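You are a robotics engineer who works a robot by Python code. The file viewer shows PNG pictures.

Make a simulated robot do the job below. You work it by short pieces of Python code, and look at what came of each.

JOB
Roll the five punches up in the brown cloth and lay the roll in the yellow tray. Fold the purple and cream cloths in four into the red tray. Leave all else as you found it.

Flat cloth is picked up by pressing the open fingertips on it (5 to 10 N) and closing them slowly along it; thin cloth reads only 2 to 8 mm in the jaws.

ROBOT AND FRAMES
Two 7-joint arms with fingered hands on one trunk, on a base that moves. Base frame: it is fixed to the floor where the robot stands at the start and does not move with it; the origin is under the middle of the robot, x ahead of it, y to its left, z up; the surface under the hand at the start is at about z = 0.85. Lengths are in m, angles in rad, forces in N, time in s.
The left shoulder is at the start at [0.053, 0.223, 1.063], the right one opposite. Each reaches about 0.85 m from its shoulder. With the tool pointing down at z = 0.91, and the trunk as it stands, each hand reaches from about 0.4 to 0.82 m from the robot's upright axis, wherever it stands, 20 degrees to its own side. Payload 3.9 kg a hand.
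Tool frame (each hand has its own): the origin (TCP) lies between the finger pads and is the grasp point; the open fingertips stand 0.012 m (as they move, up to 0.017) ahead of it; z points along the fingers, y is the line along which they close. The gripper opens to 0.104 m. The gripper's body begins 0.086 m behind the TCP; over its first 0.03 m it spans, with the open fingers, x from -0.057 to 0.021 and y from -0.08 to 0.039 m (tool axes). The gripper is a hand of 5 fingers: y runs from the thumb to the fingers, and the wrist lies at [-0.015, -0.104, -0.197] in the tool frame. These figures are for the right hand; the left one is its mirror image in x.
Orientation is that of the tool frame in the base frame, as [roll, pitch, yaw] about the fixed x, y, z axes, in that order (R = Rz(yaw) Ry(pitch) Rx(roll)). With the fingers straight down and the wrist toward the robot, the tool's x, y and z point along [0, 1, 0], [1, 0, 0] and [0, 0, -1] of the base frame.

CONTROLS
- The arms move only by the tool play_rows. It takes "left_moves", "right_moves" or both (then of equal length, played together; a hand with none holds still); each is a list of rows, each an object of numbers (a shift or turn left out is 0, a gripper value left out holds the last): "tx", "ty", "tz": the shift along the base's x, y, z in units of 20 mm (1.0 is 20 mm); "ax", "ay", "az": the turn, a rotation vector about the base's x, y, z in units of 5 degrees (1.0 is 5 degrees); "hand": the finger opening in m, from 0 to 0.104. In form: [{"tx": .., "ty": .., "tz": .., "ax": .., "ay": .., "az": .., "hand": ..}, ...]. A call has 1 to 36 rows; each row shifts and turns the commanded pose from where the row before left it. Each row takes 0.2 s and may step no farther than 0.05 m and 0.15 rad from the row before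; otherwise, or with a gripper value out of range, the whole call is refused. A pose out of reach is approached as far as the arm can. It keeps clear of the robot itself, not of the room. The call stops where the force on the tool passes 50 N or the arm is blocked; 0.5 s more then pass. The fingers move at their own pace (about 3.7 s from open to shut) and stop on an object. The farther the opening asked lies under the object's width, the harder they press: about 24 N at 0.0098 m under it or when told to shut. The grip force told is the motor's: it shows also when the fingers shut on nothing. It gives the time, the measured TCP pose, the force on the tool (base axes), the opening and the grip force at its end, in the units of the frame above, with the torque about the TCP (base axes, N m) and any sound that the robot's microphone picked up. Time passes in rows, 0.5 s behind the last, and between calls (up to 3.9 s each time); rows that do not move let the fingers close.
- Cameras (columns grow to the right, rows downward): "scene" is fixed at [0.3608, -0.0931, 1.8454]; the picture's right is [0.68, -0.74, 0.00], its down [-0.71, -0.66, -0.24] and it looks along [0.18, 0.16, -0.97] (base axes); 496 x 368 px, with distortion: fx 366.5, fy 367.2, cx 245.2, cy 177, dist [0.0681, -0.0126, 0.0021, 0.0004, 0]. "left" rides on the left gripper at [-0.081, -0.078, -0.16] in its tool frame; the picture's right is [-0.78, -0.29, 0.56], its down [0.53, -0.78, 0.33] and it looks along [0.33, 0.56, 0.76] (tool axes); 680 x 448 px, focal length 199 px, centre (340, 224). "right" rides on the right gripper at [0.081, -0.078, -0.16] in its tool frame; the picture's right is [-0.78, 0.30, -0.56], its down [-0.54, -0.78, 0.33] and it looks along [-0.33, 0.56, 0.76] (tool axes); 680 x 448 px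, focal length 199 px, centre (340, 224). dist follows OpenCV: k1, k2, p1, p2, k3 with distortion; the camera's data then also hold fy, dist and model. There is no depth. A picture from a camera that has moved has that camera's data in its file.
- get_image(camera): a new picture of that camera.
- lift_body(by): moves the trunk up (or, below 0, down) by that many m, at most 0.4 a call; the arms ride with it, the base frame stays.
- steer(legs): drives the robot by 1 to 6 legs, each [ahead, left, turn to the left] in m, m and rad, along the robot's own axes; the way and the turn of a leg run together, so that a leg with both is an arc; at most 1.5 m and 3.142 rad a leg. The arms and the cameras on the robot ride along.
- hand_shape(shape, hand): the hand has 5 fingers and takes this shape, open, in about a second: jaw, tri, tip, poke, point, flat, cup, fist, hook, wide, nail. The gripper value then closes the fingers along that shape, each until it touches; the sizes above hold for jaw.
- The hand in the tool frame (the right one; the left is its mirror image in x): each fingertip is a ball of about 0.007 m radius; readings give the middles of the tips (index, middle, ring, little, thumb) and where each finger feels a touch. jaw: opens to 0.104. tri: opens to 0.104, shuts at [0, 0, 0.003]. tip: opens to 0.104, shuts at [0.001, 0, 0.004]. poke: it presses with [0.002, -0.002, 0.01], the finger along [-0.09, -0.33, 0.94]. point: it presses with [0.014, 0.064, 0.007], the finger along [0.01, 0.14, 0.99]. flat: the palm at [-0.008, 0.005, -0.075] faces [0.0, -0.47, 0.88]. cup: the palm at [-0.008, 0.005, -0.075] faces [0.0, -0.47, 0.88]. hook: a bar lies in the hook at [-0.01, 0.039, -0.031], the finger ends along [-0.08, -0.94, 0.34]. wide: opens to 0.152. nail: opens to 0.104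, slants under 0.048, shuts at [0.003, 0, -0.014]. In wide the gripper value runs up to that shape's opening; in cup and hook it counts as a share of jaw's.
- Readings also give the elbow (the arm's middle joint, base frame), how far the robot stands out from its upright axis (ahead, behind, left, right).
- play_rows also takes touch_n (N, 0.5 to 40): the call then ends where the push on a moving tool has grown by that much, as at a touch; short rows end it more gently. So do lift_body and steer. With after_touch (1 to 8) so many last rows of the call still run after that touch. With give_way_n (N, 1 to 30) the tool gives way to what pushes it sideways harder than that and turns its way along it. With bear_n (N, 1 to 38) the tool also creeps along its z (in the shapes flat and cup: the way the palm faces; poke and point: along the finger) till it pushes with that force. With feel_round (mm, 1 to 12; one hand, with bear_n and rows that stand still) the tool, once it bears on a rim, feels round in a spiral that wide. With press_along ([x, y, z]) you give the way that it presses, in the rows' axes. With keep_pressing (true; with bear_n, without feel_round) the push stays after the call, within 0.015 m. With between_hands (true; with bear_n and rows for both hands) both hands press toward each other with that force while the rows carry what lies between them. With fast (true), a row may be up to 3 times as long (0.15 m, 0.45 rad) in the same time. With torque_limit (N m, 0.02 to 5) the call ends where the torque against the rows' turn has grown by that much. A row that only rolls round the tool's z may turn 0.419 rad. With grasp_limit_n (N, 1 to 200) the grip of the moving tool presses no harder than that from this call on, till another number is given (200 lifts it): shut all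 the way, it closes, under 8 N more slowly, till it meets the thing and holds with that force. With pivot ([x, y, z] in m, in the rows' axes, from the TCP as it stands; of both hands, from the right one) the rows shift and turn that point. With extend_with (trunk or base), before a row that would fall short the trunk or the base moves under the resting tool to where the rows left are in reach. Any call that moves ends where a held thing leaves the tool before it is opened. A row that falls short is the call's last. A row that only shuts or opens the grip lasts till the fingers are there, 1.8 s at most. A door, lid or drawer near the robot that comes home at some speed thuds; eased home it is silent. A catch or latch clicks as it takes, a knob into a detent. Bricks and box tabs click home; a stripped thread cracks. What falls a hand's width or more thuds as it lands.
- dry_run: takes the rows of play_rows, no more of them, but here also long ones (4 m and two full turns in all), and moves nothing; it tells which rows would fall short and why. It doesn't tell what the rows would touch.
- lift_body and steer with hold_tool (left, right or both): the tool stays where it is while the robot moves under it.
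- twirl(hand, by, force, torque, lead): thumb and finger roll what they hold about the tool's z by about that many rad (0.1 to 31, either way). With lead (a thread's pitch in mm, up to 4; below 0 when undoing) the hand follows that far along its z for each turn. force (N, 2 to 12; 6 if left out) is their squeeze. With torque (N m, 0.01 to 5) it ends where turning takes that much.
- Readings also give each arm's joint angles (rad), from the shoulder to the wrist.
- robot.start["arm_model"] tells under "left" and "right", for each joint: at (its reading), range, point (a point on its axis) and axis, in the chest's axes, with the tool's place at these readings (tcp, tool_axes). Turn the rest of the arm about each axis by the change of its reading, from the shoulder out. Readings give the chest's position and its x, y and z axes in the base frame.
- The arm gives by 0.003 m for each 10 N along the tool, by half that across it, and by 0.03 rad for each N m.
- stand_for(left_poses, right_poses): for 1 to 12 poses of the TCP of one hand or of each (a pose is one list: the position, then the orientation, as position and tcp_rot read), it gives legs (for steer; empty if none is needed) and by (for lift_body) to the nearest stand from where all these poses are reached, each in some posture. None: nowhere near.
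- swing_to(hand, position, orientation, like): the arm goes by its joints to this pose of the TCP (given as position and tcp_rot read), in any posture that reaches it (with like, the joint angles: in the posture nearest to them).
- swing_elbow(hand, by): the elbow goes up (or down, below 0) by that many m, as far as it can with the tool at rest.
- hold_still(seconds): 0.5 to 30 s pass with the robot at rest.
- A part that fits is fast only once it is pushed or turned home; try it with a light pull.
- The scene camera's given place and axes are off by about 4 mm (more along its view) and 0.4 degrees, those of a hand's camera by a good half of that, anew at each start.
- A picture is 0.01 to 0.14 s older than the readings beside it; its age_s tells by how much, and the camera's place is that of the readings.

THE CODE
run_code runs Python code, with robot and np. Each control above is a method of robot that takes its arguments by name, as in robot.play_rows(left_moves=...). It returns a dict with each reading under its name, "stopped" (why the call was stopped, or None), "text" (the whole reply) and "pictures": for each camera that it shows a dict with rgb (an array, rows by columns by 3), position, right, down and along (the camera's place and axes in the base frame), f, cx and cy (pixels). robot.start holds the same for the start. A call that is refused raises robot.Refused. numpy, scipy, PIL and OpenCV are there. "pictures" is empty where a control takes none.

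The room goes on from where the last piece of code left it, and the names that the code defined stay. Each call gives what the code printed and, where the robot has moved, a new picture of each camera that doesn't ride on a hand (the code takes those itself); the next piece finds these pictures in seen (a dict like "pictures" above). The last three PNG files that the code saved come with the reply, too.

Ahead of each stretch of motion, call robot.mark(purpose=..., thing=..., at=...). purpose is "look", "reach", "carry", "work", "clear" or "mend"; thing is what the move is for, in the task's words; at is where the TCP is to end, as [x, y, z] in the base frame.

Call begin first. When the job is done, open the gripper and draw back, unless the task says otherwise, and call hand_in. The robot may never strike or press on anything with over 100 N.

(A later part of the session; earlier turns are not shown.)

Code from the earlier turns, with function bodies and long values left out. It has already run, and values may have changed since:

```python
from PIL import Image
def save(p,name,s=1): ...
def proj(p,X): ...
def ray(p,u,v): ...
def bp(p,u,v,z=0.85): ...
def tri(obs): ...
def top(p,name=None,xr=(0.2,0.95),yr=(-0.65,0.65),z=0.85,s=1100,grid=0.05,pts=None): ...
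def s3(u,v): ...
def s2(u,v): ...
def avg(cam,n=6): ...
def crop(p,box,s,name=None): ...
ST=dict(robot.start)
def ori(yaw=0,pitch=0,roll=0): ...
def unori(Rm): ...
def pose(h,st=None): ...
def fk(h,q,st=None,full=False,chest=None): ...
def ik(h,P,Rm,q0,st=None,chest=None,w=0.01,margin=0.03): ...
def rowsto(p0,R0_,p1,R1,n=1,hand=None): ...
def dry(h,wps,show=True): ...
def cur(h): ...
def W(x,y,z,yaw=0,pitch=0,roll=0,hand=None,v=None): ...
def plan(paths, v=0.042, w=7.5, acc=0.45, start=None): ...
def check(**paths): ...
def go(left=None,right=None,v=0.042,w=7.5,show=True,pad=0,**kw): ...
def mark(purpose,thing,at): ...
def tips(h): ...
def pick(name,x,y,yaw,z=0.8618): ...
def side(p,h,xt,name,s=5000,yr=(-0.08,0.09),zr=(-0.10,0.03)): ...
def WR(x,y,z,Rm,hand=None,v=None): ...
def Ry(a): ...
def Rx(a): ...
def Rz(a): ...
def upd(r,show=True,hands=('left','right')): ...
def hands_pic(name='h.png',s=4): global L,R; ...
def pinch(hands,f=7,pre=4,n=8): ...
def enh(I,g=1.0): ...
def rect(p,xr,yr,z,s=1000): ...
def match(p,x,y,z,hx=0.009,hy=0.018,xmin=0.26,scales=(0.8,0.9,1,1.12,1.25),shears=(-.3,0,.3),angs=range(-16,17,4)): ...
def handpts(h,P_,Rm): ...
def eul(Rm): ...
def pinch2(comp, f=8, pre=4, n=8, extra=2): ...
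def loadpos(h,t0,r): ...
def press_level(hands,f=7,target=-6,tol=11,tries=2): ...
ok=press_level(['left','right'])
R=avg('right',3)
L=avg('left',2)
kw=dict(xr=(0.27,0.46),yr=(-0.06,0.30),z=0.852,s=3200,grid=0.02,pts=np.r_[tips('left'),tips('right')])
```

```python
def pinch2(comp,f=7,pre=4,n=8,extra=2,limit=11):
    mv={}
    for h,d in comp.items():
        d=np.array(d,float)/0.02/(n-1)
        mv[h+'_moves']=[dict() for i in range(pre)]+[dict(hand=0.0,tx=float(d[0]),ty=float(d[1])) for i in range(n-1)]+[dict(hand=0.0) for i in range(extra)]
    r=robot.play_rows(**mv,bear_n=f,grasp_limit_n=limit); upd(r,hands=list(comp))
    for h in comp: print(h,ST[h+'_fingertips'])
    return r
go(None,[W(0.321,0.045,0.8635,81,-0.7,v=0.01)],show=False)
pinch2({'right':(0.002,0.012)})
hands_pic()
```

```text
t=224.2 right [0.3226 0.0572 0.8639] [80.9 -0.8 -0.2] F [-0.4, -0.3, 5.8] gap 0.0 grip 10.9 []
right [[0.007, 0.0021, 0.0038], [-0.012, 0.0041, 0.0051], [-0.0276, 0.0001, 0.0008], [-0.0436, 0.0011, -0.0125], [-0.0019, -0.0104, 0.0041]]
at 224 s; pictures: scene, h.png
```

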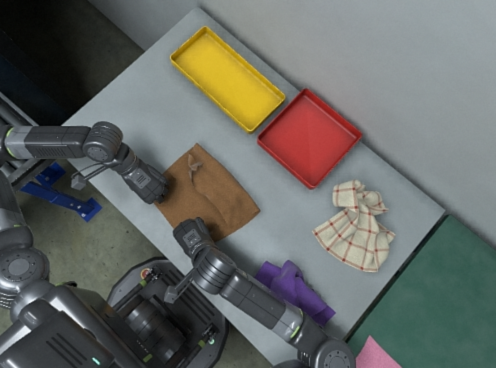

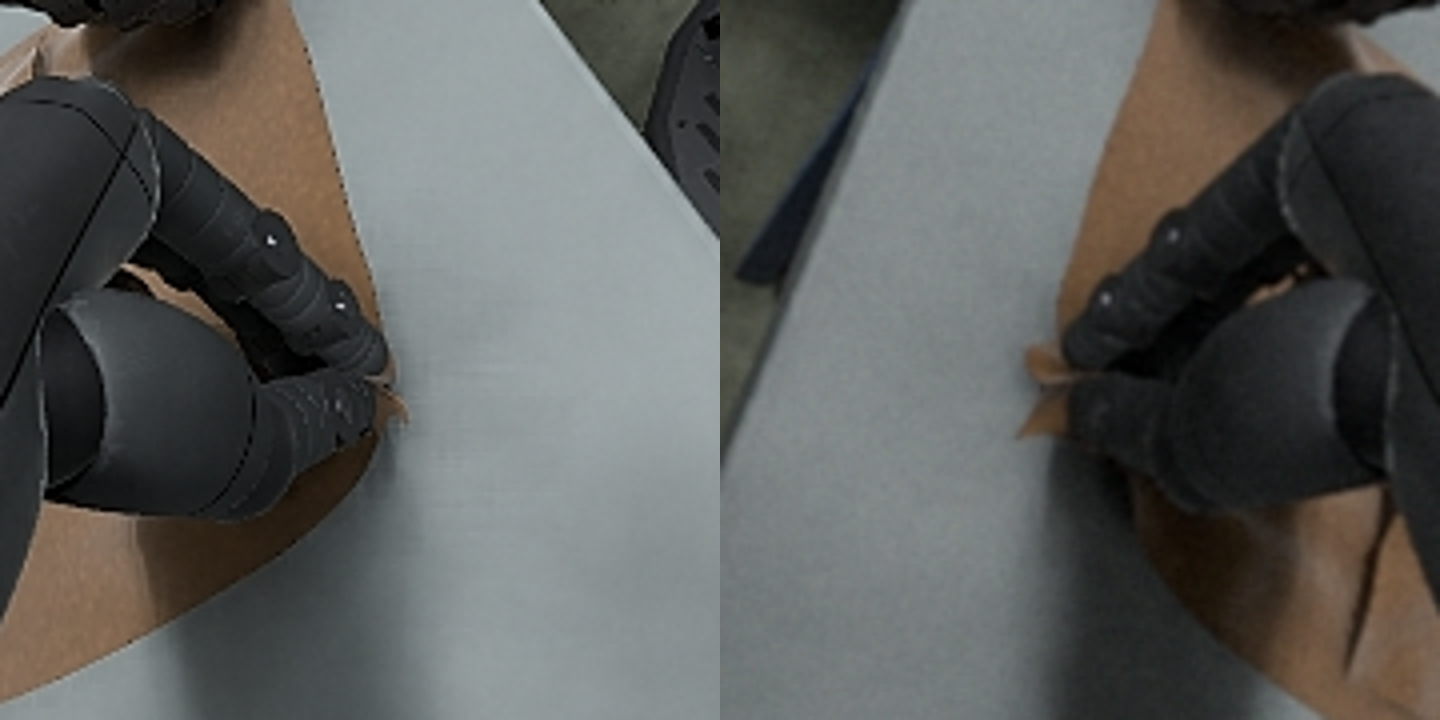

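```python
def pair(xc,yc,z,half,skew,rot,yawl=-88,yawr=84,v=None):
    d=np.array([-np.sin(np.radians(skew)),np.cos(np.radians(skew))])*half
    return WR(xc+d[0],yc+d[1],z,Rz(skew)@Ry(rot)@ori(yawl),v=v),WR(xc-d[0],yc-d[1],z,Rz(skew)@Ry(rot)@ori(yawr))
wp=[pair(0.342,0.134,0.895,0.0805,-5,3,-86,86,0.015),pair(0.41,0.127,0.942,0.081,-5,15,-84,84,0.025),pair(0.49,0.120,0.935,0.081,-4,24,-82,82,0.02)]
l,r_=[w[0] for w in wp],[w[1] for w in wp]
if check(left=l,right=r_):
    mark('work','brown cloth',[0.585,0.195,0.89])
    go(l,r_)
    L,R=avg('left',2),avg('right',2); save(L,'l.png',2); save(R,'r.png',2)
```

```text
11 rows: every row is in reach
 t=226.8 left [0.4953 0.2011 0.9319] [-86.9   3.4 -24. ] F [0.0, -0.2, -0.2] gap 0.0 grip 24.4 []
 t=226.8 right [0.4844 0.0384 0.9315] [78.8  3.2 24.1] F [-0.1, 0.8, 0.0] gap 0.0 grip 11.2 []
at 229 s; pictures: scene, l.png, r.png
```

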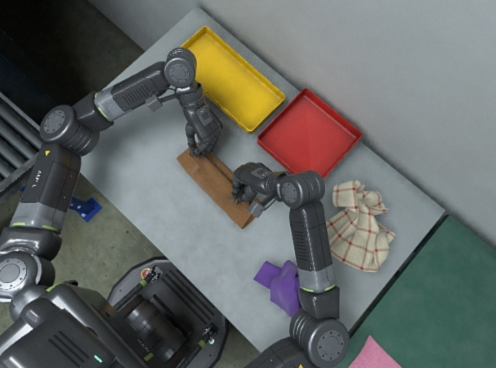

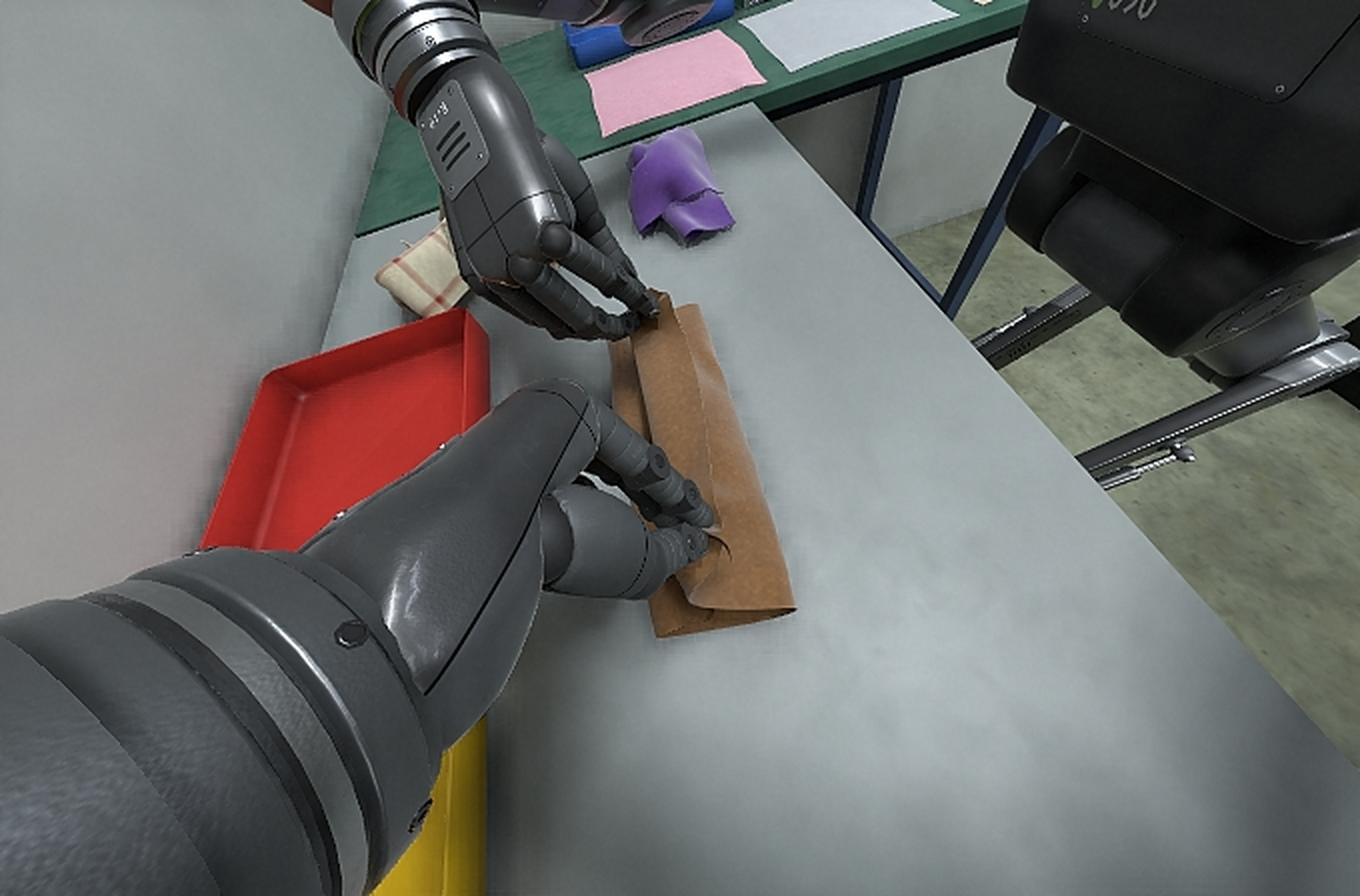

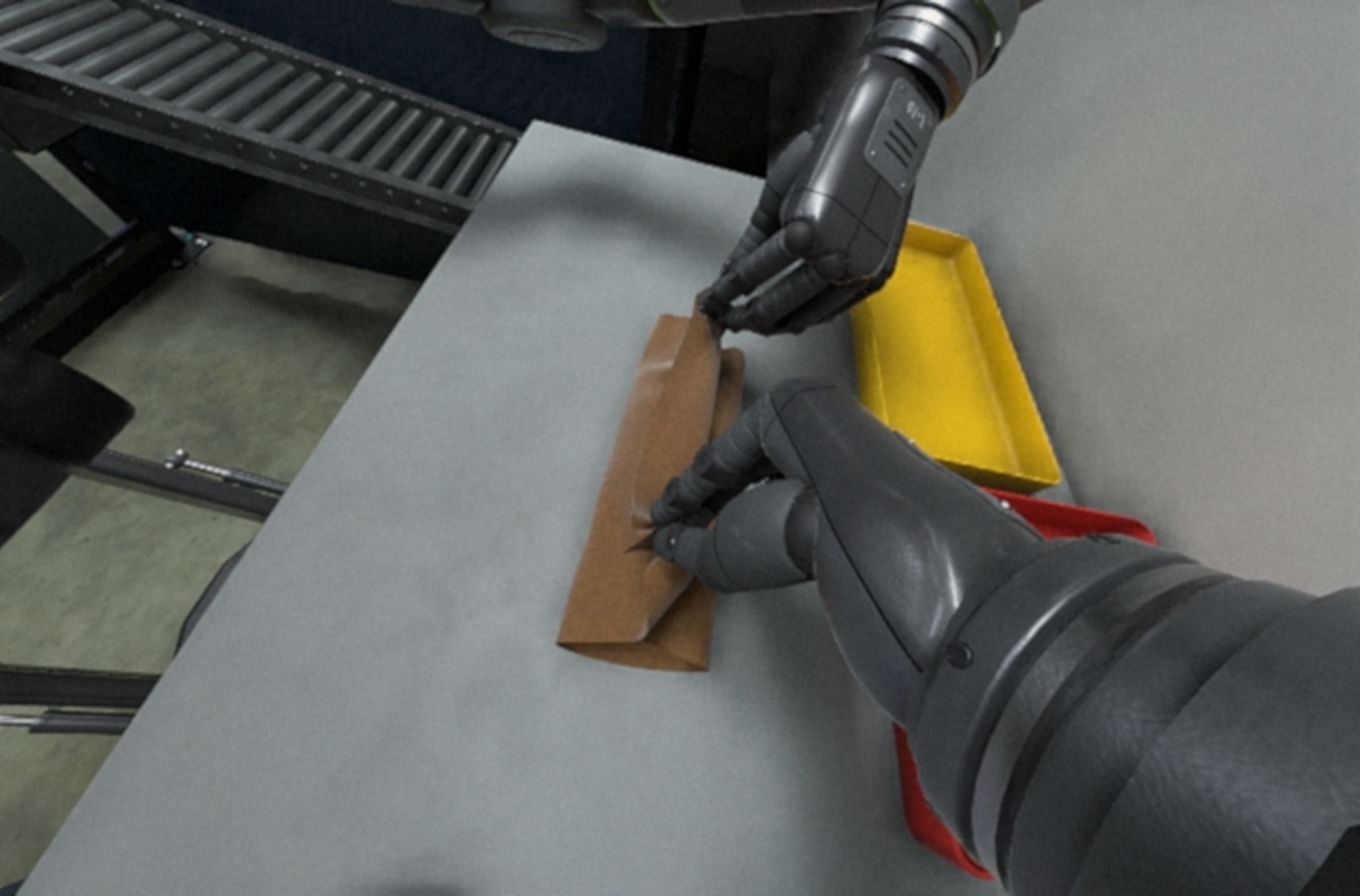

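```python
wp=[pair(0.535,0.116,0.915,0.082,-4,28,-82,82,0.012),pair(0.578,0.113,0.902,0.082,-4,28,-82,82,0.008)]
l,r_=[w[0] for w in wp],[w[1] for w in wp]
if check(left=l,right=r_):
    go(l,r_)
    L,R=avg('left',2),avg('right',2); S=avg('scene',2)
    enh(crop(L,(290,120,440,350),5)).save('l.png'); enh(crop(R,(240,120,390,350),5)).save('r.png')
    enh(top(S,None,xr=(0.38,0.66),yr=(-0.06,0.30),z=0.858,s=3200,grid=0.02,pts=np.r_[tips('left'),tips('right')])).save('s.png')
```

```text
11 rows: every row is in reach
 t=236.8 left [0.5838 0.1954 0.9016] [-87.    3.7 -27.5] F [0.2, 0.0, -0.2] gap 0.0 grip 23.4 []
 t=236.8 right [0.5727 0.0309 0.9022] [79.1  3.9 27.6] F [-0.1, 0.2, 0.0] gap 0.0 grip 11.0 []
at 237 s; pictures: scene, l.png, r.png, s.png
```

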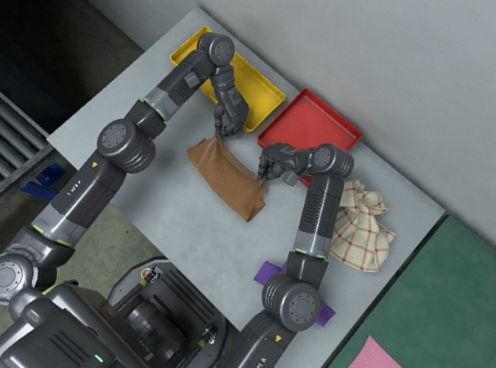

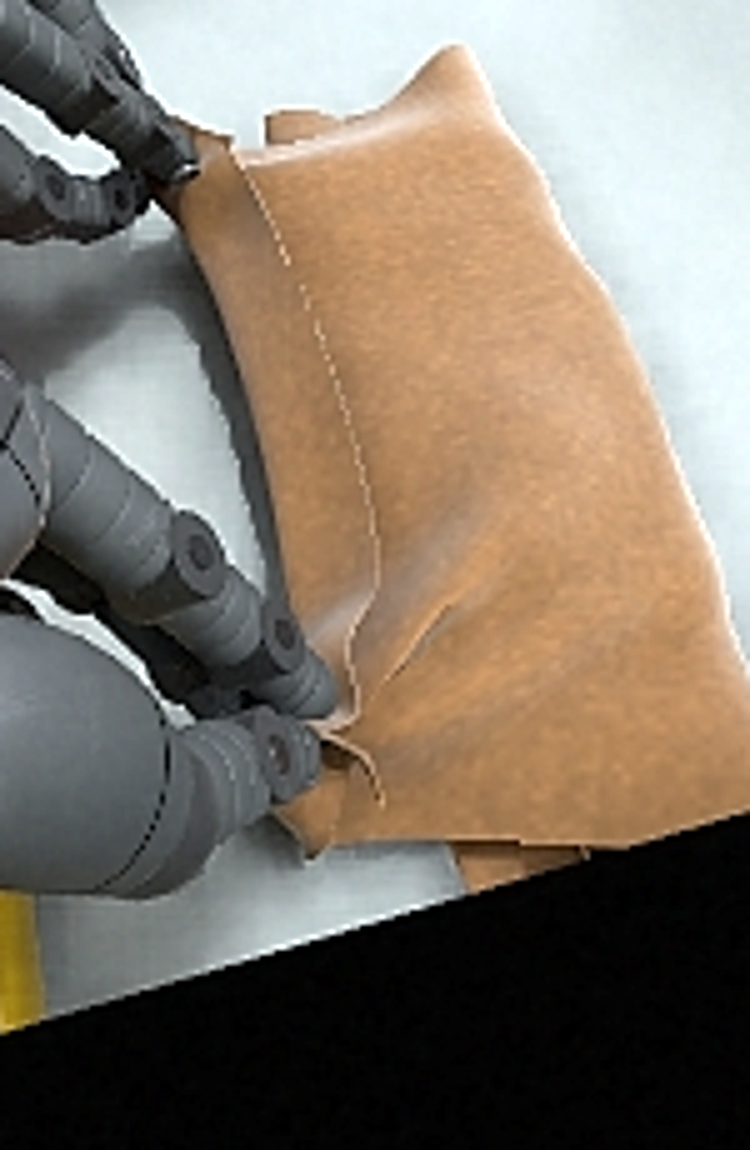

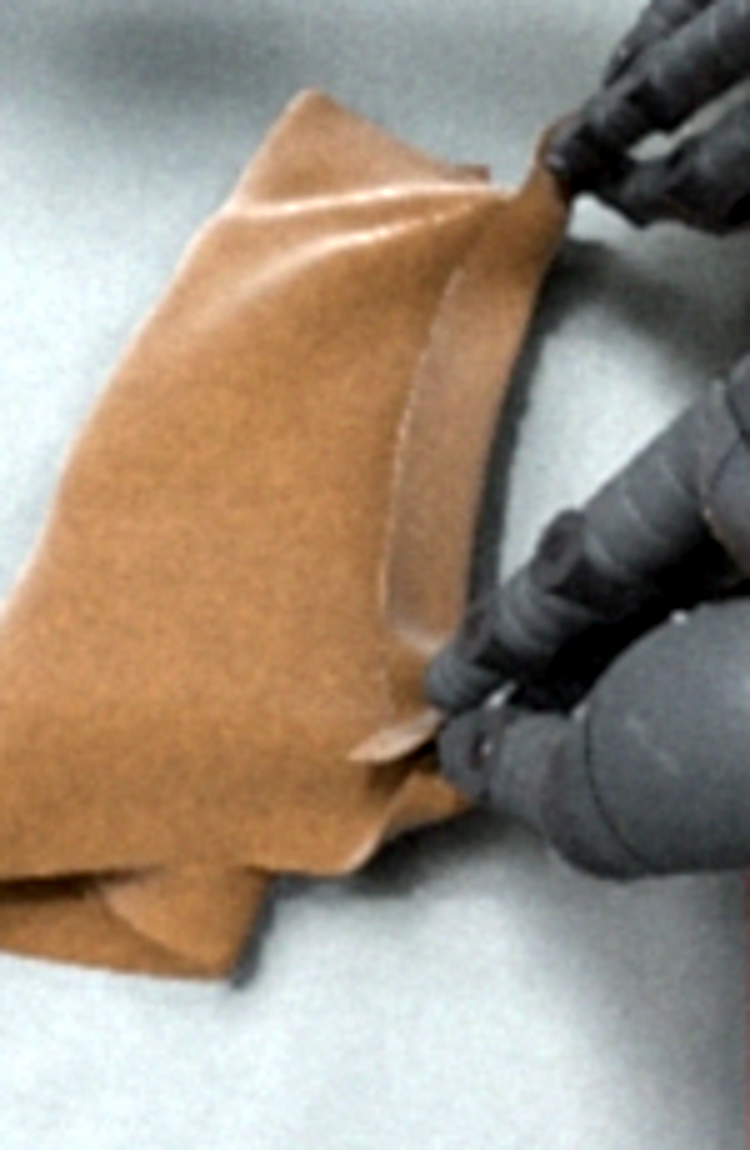

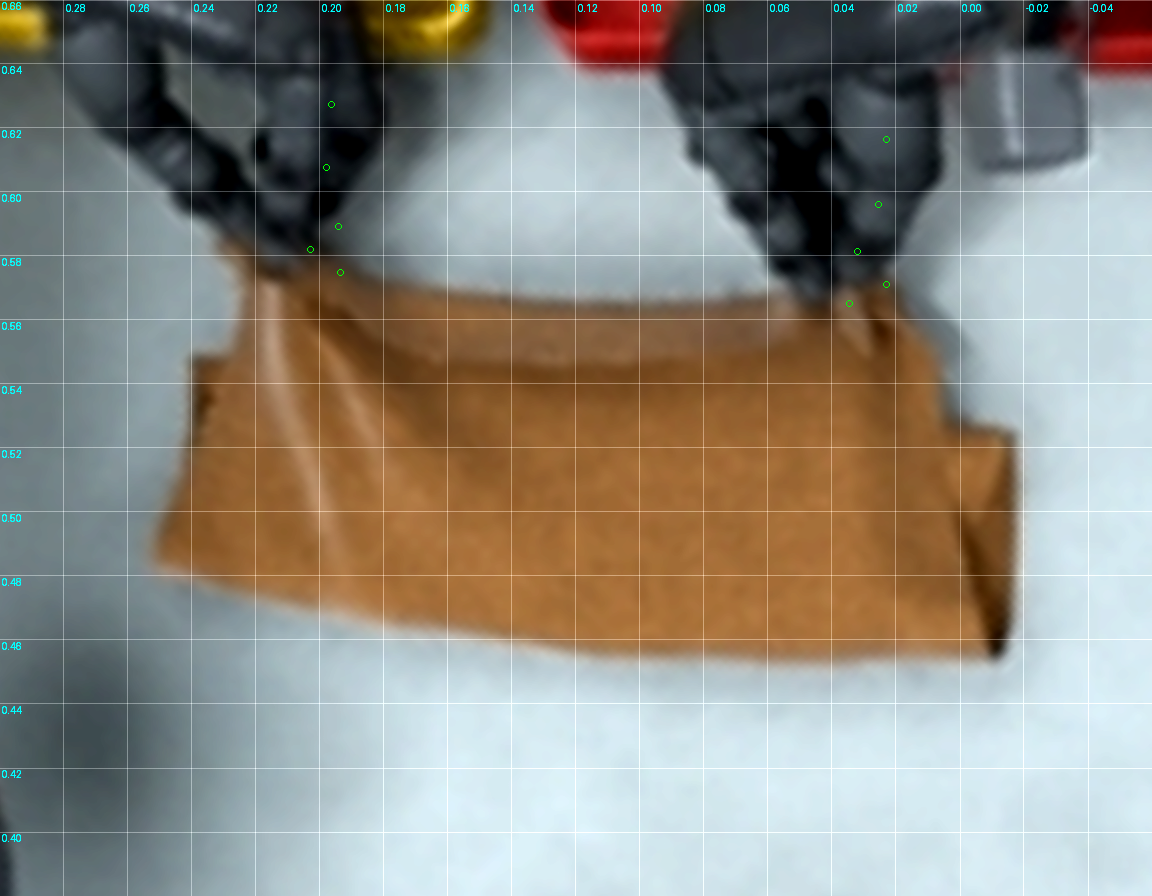

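```python
import inspect
print(cur('left'), cur('right'))
S=avg('scene',4)
save(S,'s.png',2)
hands_pic()
```

```text
[  0.5838       0.1954       0.9016     -86.99218484   3.69046507
 -27.50652771] [5.72700000e-01 3.09000000e-02 9.02200000e-01 7.91041040e+01
 3.89170725e+00 2.75709366e+01]
at 237 s; pictures: s.png, h.png
```

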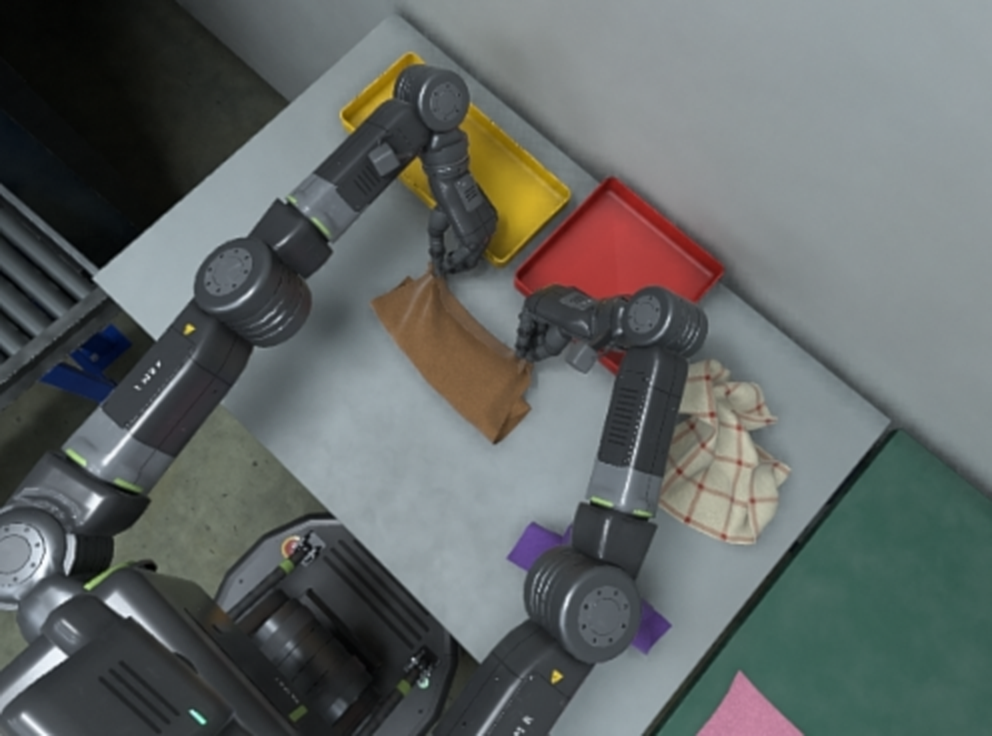

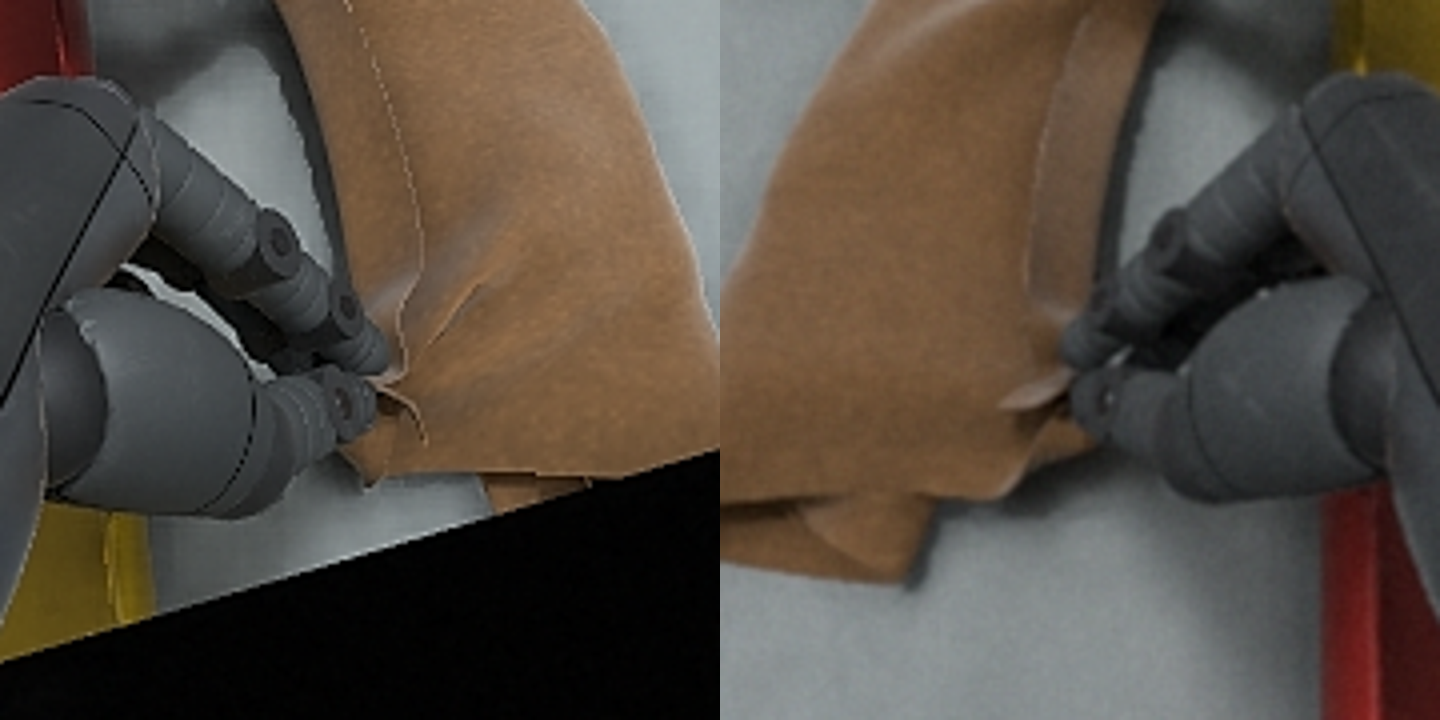

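```python
save(L,'l.png',2); save(R,'r.png',2)
print(ST.keys())
```

```text
dict_keys(['stopped', 'text', 'clock', 'left_position', 'left_tcp_rot', 'left_wrist_force', 'left_torque', 'left_finger_gap', 'left_gripper_force', 'left_shape', 'left_fingertips', 'left_joint angles', 'left_elbow', 'right_position', 'right_tcp_rot', 'right_wrist_force', 'right_torque', 'right_finger_gap', 'right_gripper_force', 'right_shape', 'right_fingertips', 'right_joint angles', 'right_elbow', 'trunk travel left (down, up)', 'robot x, y, heading', 'stands out', 'chest position', 'chest axes', 'pictures', 'arm_model', "left joints allow a turn about the tool's z of", "right joints allow a turn about the tool's z of", 'stopped in row 9 (left hand)', 'left_mean force', 'right_mean force', 'stopped in row 7 (left hand)', 'stopped in row 6 (left hand)', 'stopped in row 4 (left hand)', 'stopped in row 5 (left hand)', 'stopped in row 5 (right hand)', 'left_still pressing with', 'left hand out of reach, approached as far as the arm can', 'right_still pressing with'])
at 237 s; pictures: l.png, r.png
```

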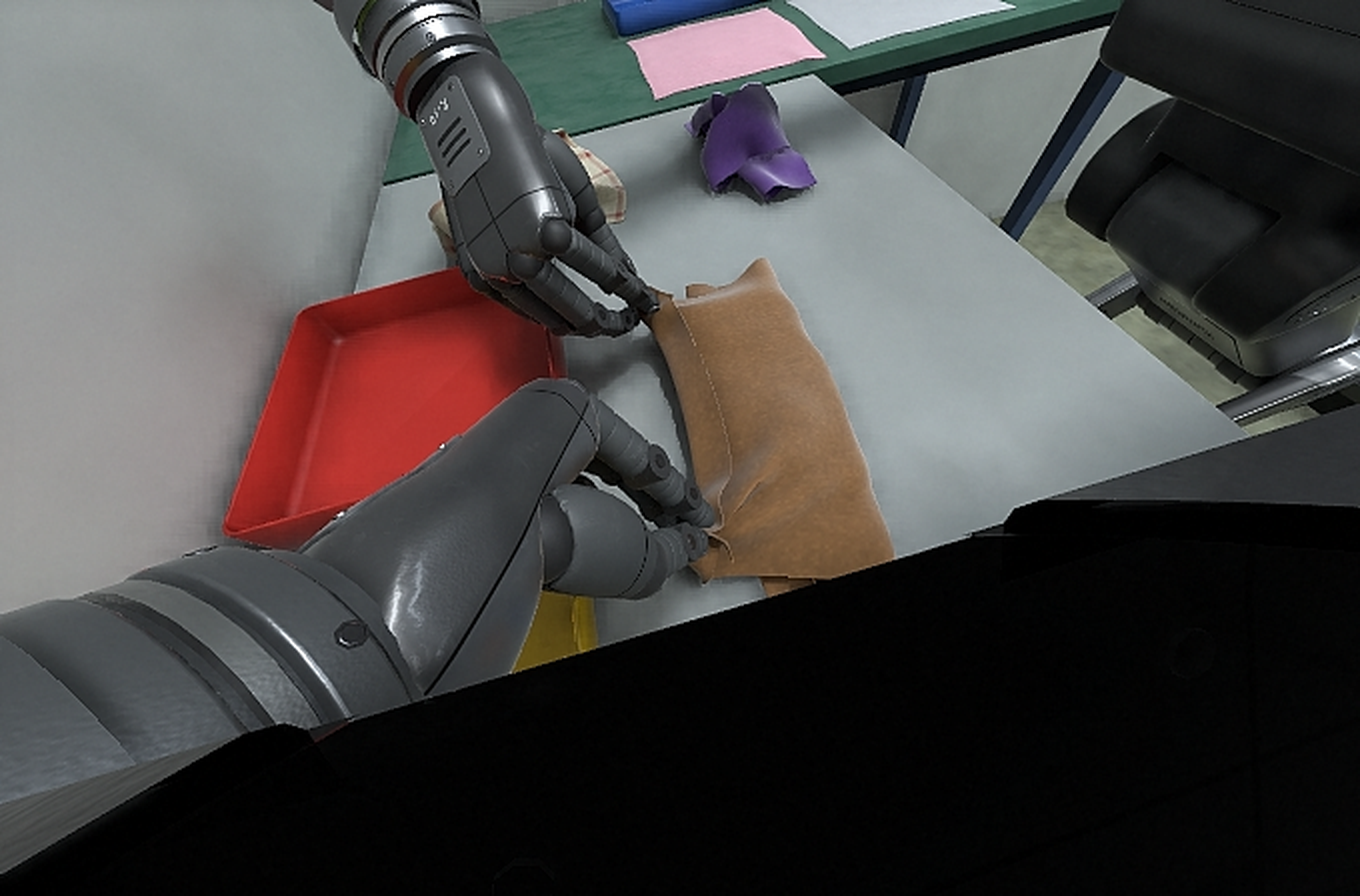

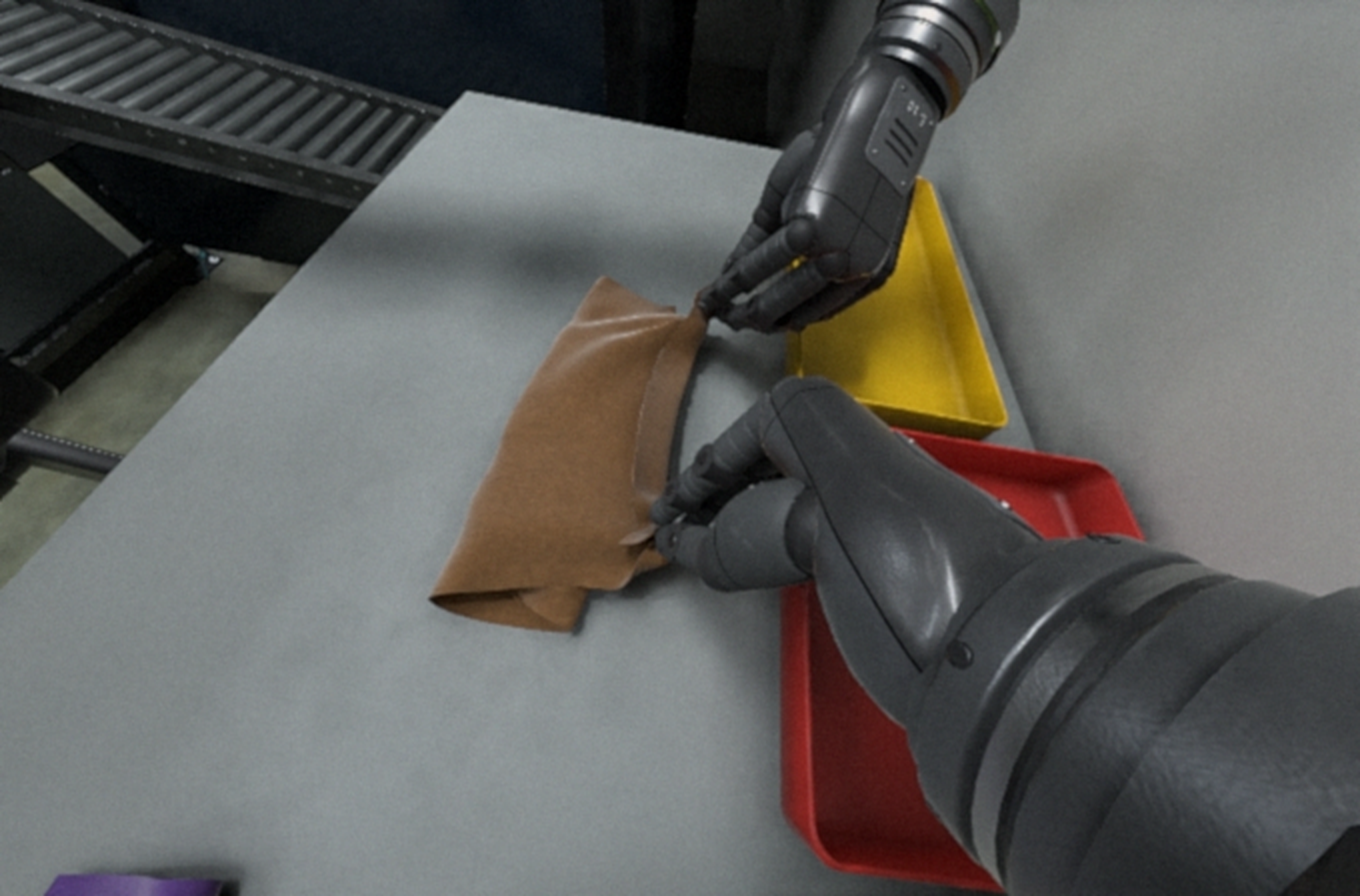

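```python
def tilt(h,deg):
    return Ry(deg)@pose(h)[1]
Rl,Rr=tilt('left',22),tilt('right',22)
print(eul(Rl),eul(Rr))
pl=[WR(0.580,0.1954,0.912,Rl,v=0.015)]
pr=[WR(0.569,0.0309,0.912,Rr,v=0.015)]
if check(left=pl,right=pr):
    mark('work','brown cloth',[0.580,0.195,0.912])
    r=go(pl,pr,w=6,touch_n=6)
    hands_pic()
    save(R,'r.png',2)
```

```text
[-3.019600334160761, 0.8610848430003224, 0.11725043019947612] [-2.9375320323718856, -0.8511047820209279, 2.8358489473902804]
5 rows: left hand would fall short: row 2, 3, 4 (row 2: joint 6 at its end (1 is at the shoulder); short by 0.002 m and 0.087 rad; no clear posture reaches the last pose from here; it does with the base 0.1 m ahead and 0.0 to the left; with extend_with the robot looks for a place from which the rows are in reach) | right hand would fall short: row 3, 4 (row 3: the arm is stretched; short by 0.003 m and 0.122 rad; the last pose is in reach with the trunk moved by -0.15 m; with extend_with the robot looks for a place from which the rows are in reach)
at 237 s; pictures: scene
```

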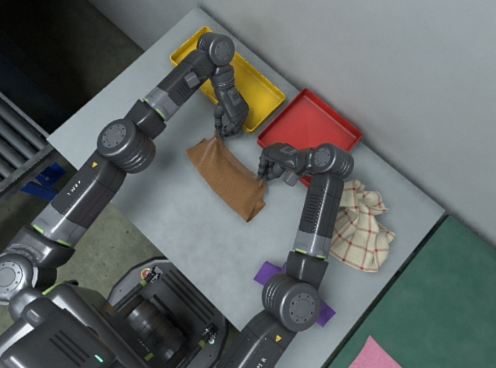

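```python
cl,cr=cur('left'),cur('right')
pl=[W(cl[0]+0.004,cl[1],cl[2]-0.002,*cl[3:],hand=0.024,v=0.0012),W(cl[0]+0.010,cl[1],cl[2]+0.004,*cl[3:],hand=0.03,v=0.004),W(cl[0]+0.005,cl[1]+0.005,cl[2]+0.04,cl[3]+8,cl[4],cl[5]+12,hand=0.06)]
pr=[W(cr[0]+0.004,cr[1],cr[2]-0.002,*cr[3:],hand=0.024),W(cr[0]+0.010,cr[1],cr[2]+0.004,*cr[3:],hand=0.03),W(cr[0]+0.005,cr[1]-0.01,cr[2]+0.04,cr[3]-8,cr[4],cr[5]-12,hand=0.04)]
print(len(plan({'left':pl,'right':pr})['left_moves']))
if check(left=pl,right=pr):
    mark('clear','brown cloth',[0.589,0.20,0.942])
    r=go(pl,pr)
    hands_pic()
    save(R,'r.png',2); save(L,'l.png',2)
```

```text
10
10 rows: left hand would fall short: row 4, 5 (row 4: joint 4, 6 at its end (1 is at the shoulder); short by 0.004 m and 0.0 rad; another posture of the arm reaches the last pose; with extend_with the robot looks for a place from which the rows are in reach)
at 237 s; pictures: scene
```

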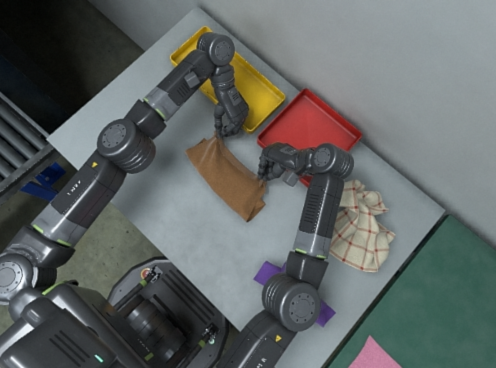

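```python
pl=[W(cl[0]+0.003,cl[1],cl[2]-0.004,cl[3],cl[4],cl[5]+2,hand=0.024,v=0.0012),W(cl[0]+0.008,cl[1],cl[2]+0.002,cl[3],cl[4],cl[5]+4,hand=0.03,v=0.004),W(cl[0]+0.0,cl[1]+0.005,cl[2]+0.04,cl[3]+8,cl[4],cl[5]+16,hand=0.06)]
pr=[W(cr[0]+0.003,cr[1],cr[2]-0.004,cr[3],cr[4],cr[5]-2,hand=0.024),W(cr[0]+0.010,cr[1],cr[2]+0.002,cr[3],cr[4],cr[5]-3,hand=0.03),W(cr[0]+0.003,cr[1]-0.01,cr[2]+0.04,cr[3]-8,cr[4],cr[5]-14,hand=0.04)]
print(len(plan({'left':pl,'right':pr})['left_moves']))
if check(left=pl,right=pr):
    mark('clear','brown cloth',[0.584,0.20,0.942])
    r=go(pl,pr)
    hands_pic()
    save(R,'r.png',2); save(L,'l.png',2)
```

```text
11
11 rows: every row is in reach
 t=240.2 left [0.5819 0.1994 0.9424] [-78.9   3.5 -11.8] F [0.3, 0.2, -0.2] gap 0.0584 grip 0.1 []
 t=240.2 right [0.5758 0.0209 0.9421] [71.2  3.7 13.9] F [0.0, -0.3, 0.1] gap 0.0367 grip 0.0 []
at 240 s; pictures: scene, h.png, r.png, l.png
```

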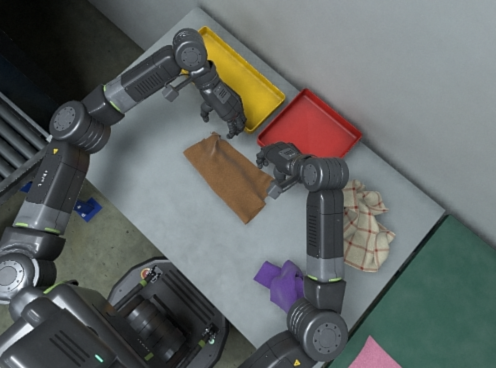

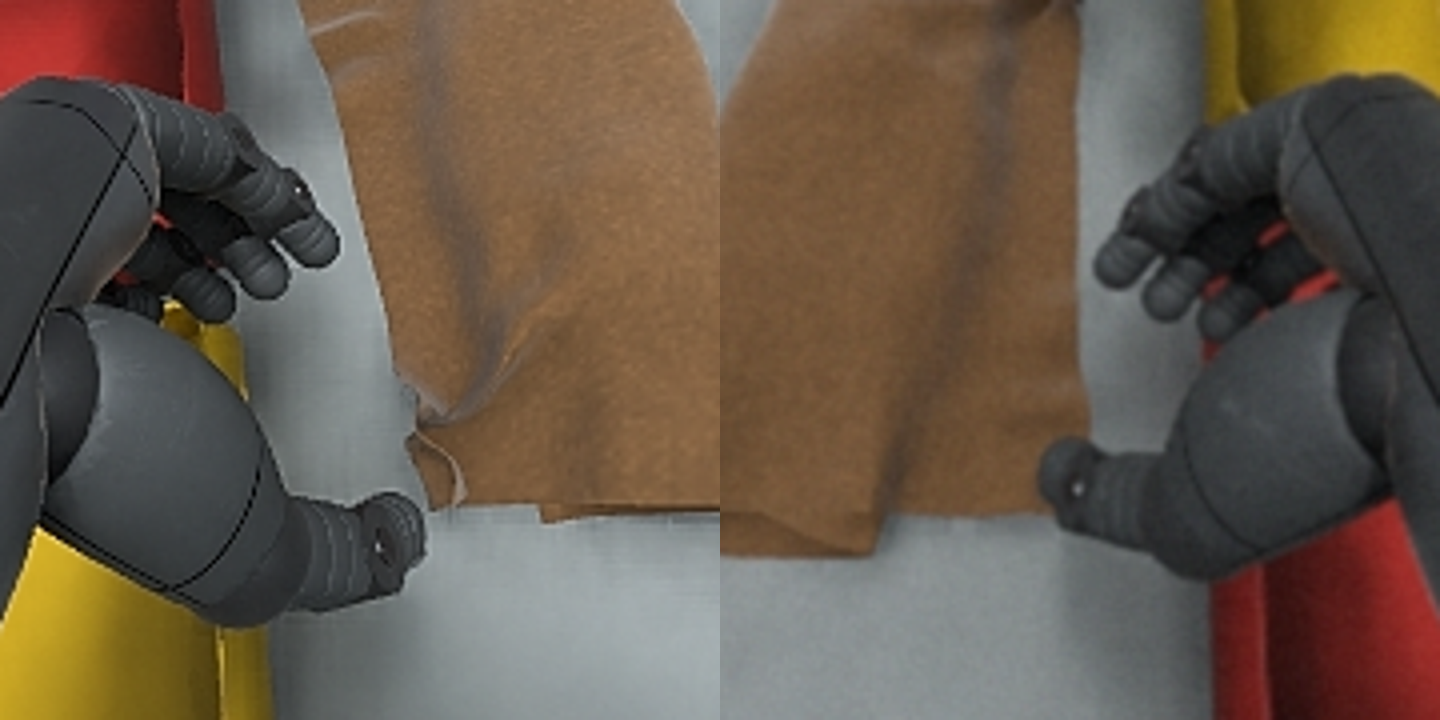

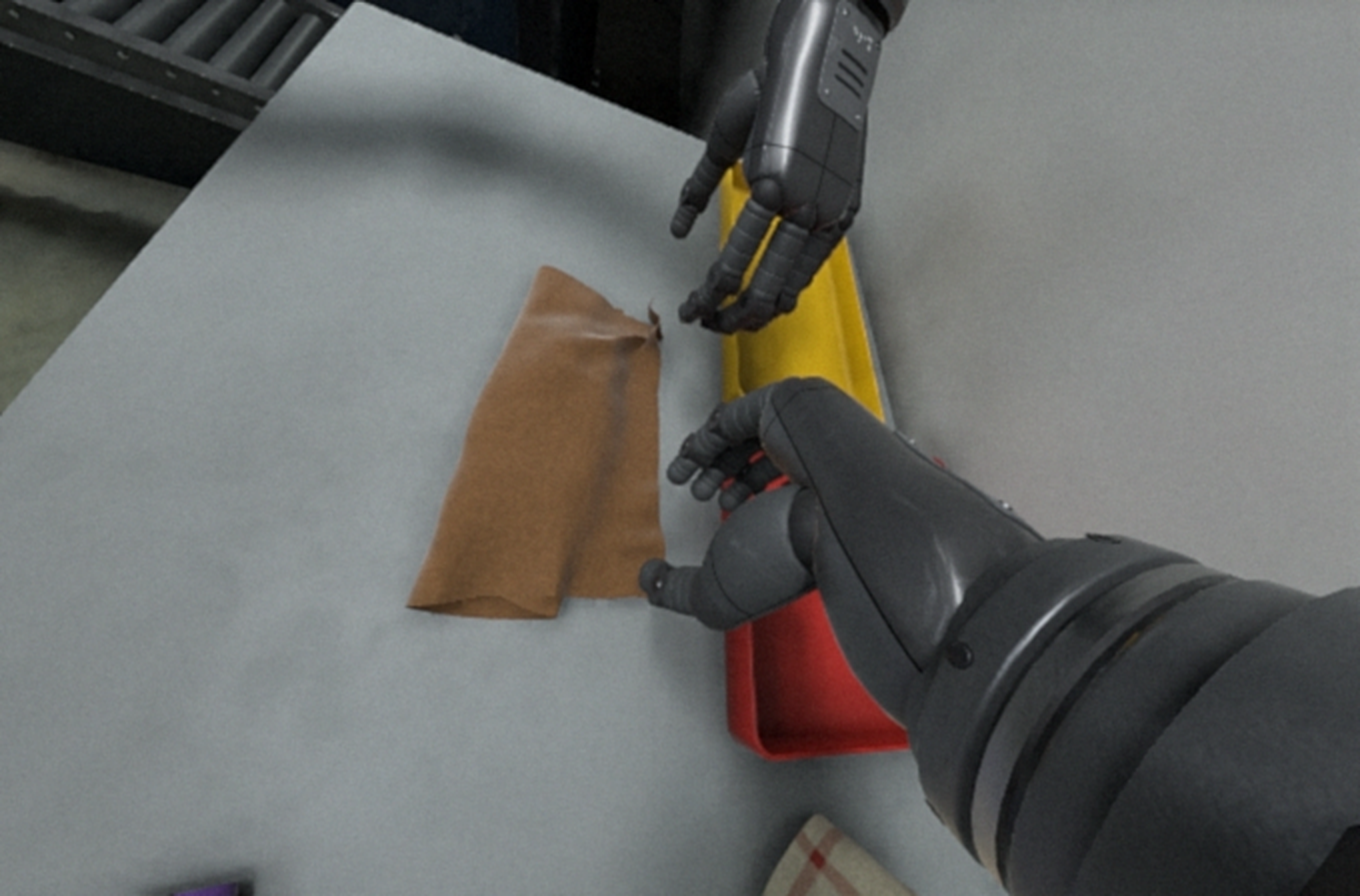

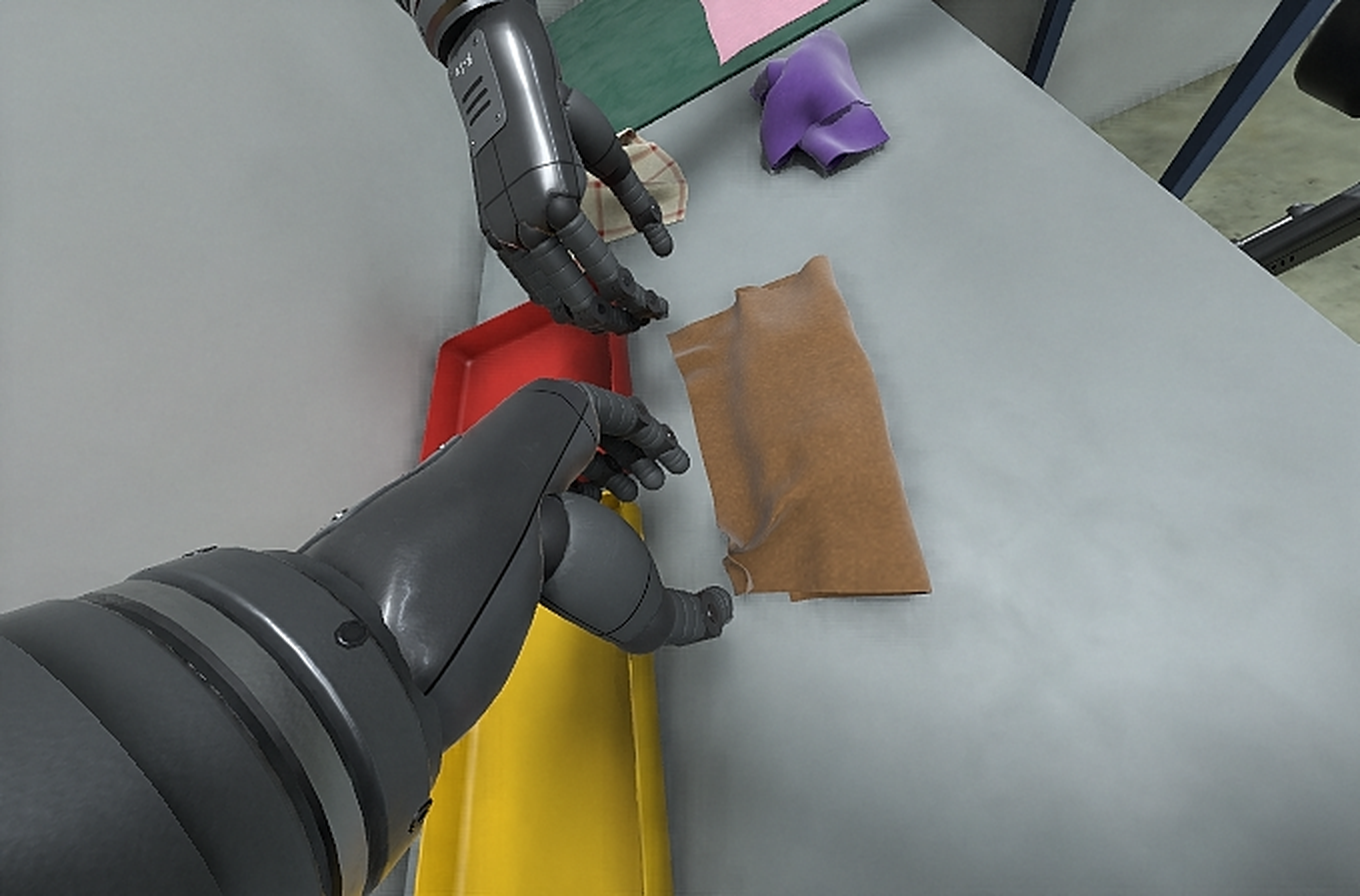

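```python
L,R=avg('left',4),avg('right',4); S=avg('scene',6)
ims=[top(p,None,(0.42,0.66),(-0.06,0.30),0.858,2000,0.02) for p in (L,R,S)]
I=Image.new('RGB',(ims[0].width*2,ims[0].height*2))
I.paste(ims[0],(0,0)); I.paste(ims[1],(ims[0].width,0)); I.paste(ims[2],(0,ims[0].height)); I.save('t.png')
top(S,'ts.png',(0.22,0.9),(-0.42,0.56),0.85,1400,0.05)
```

```text
at 240 s; pictures: t.png, ts.png
```

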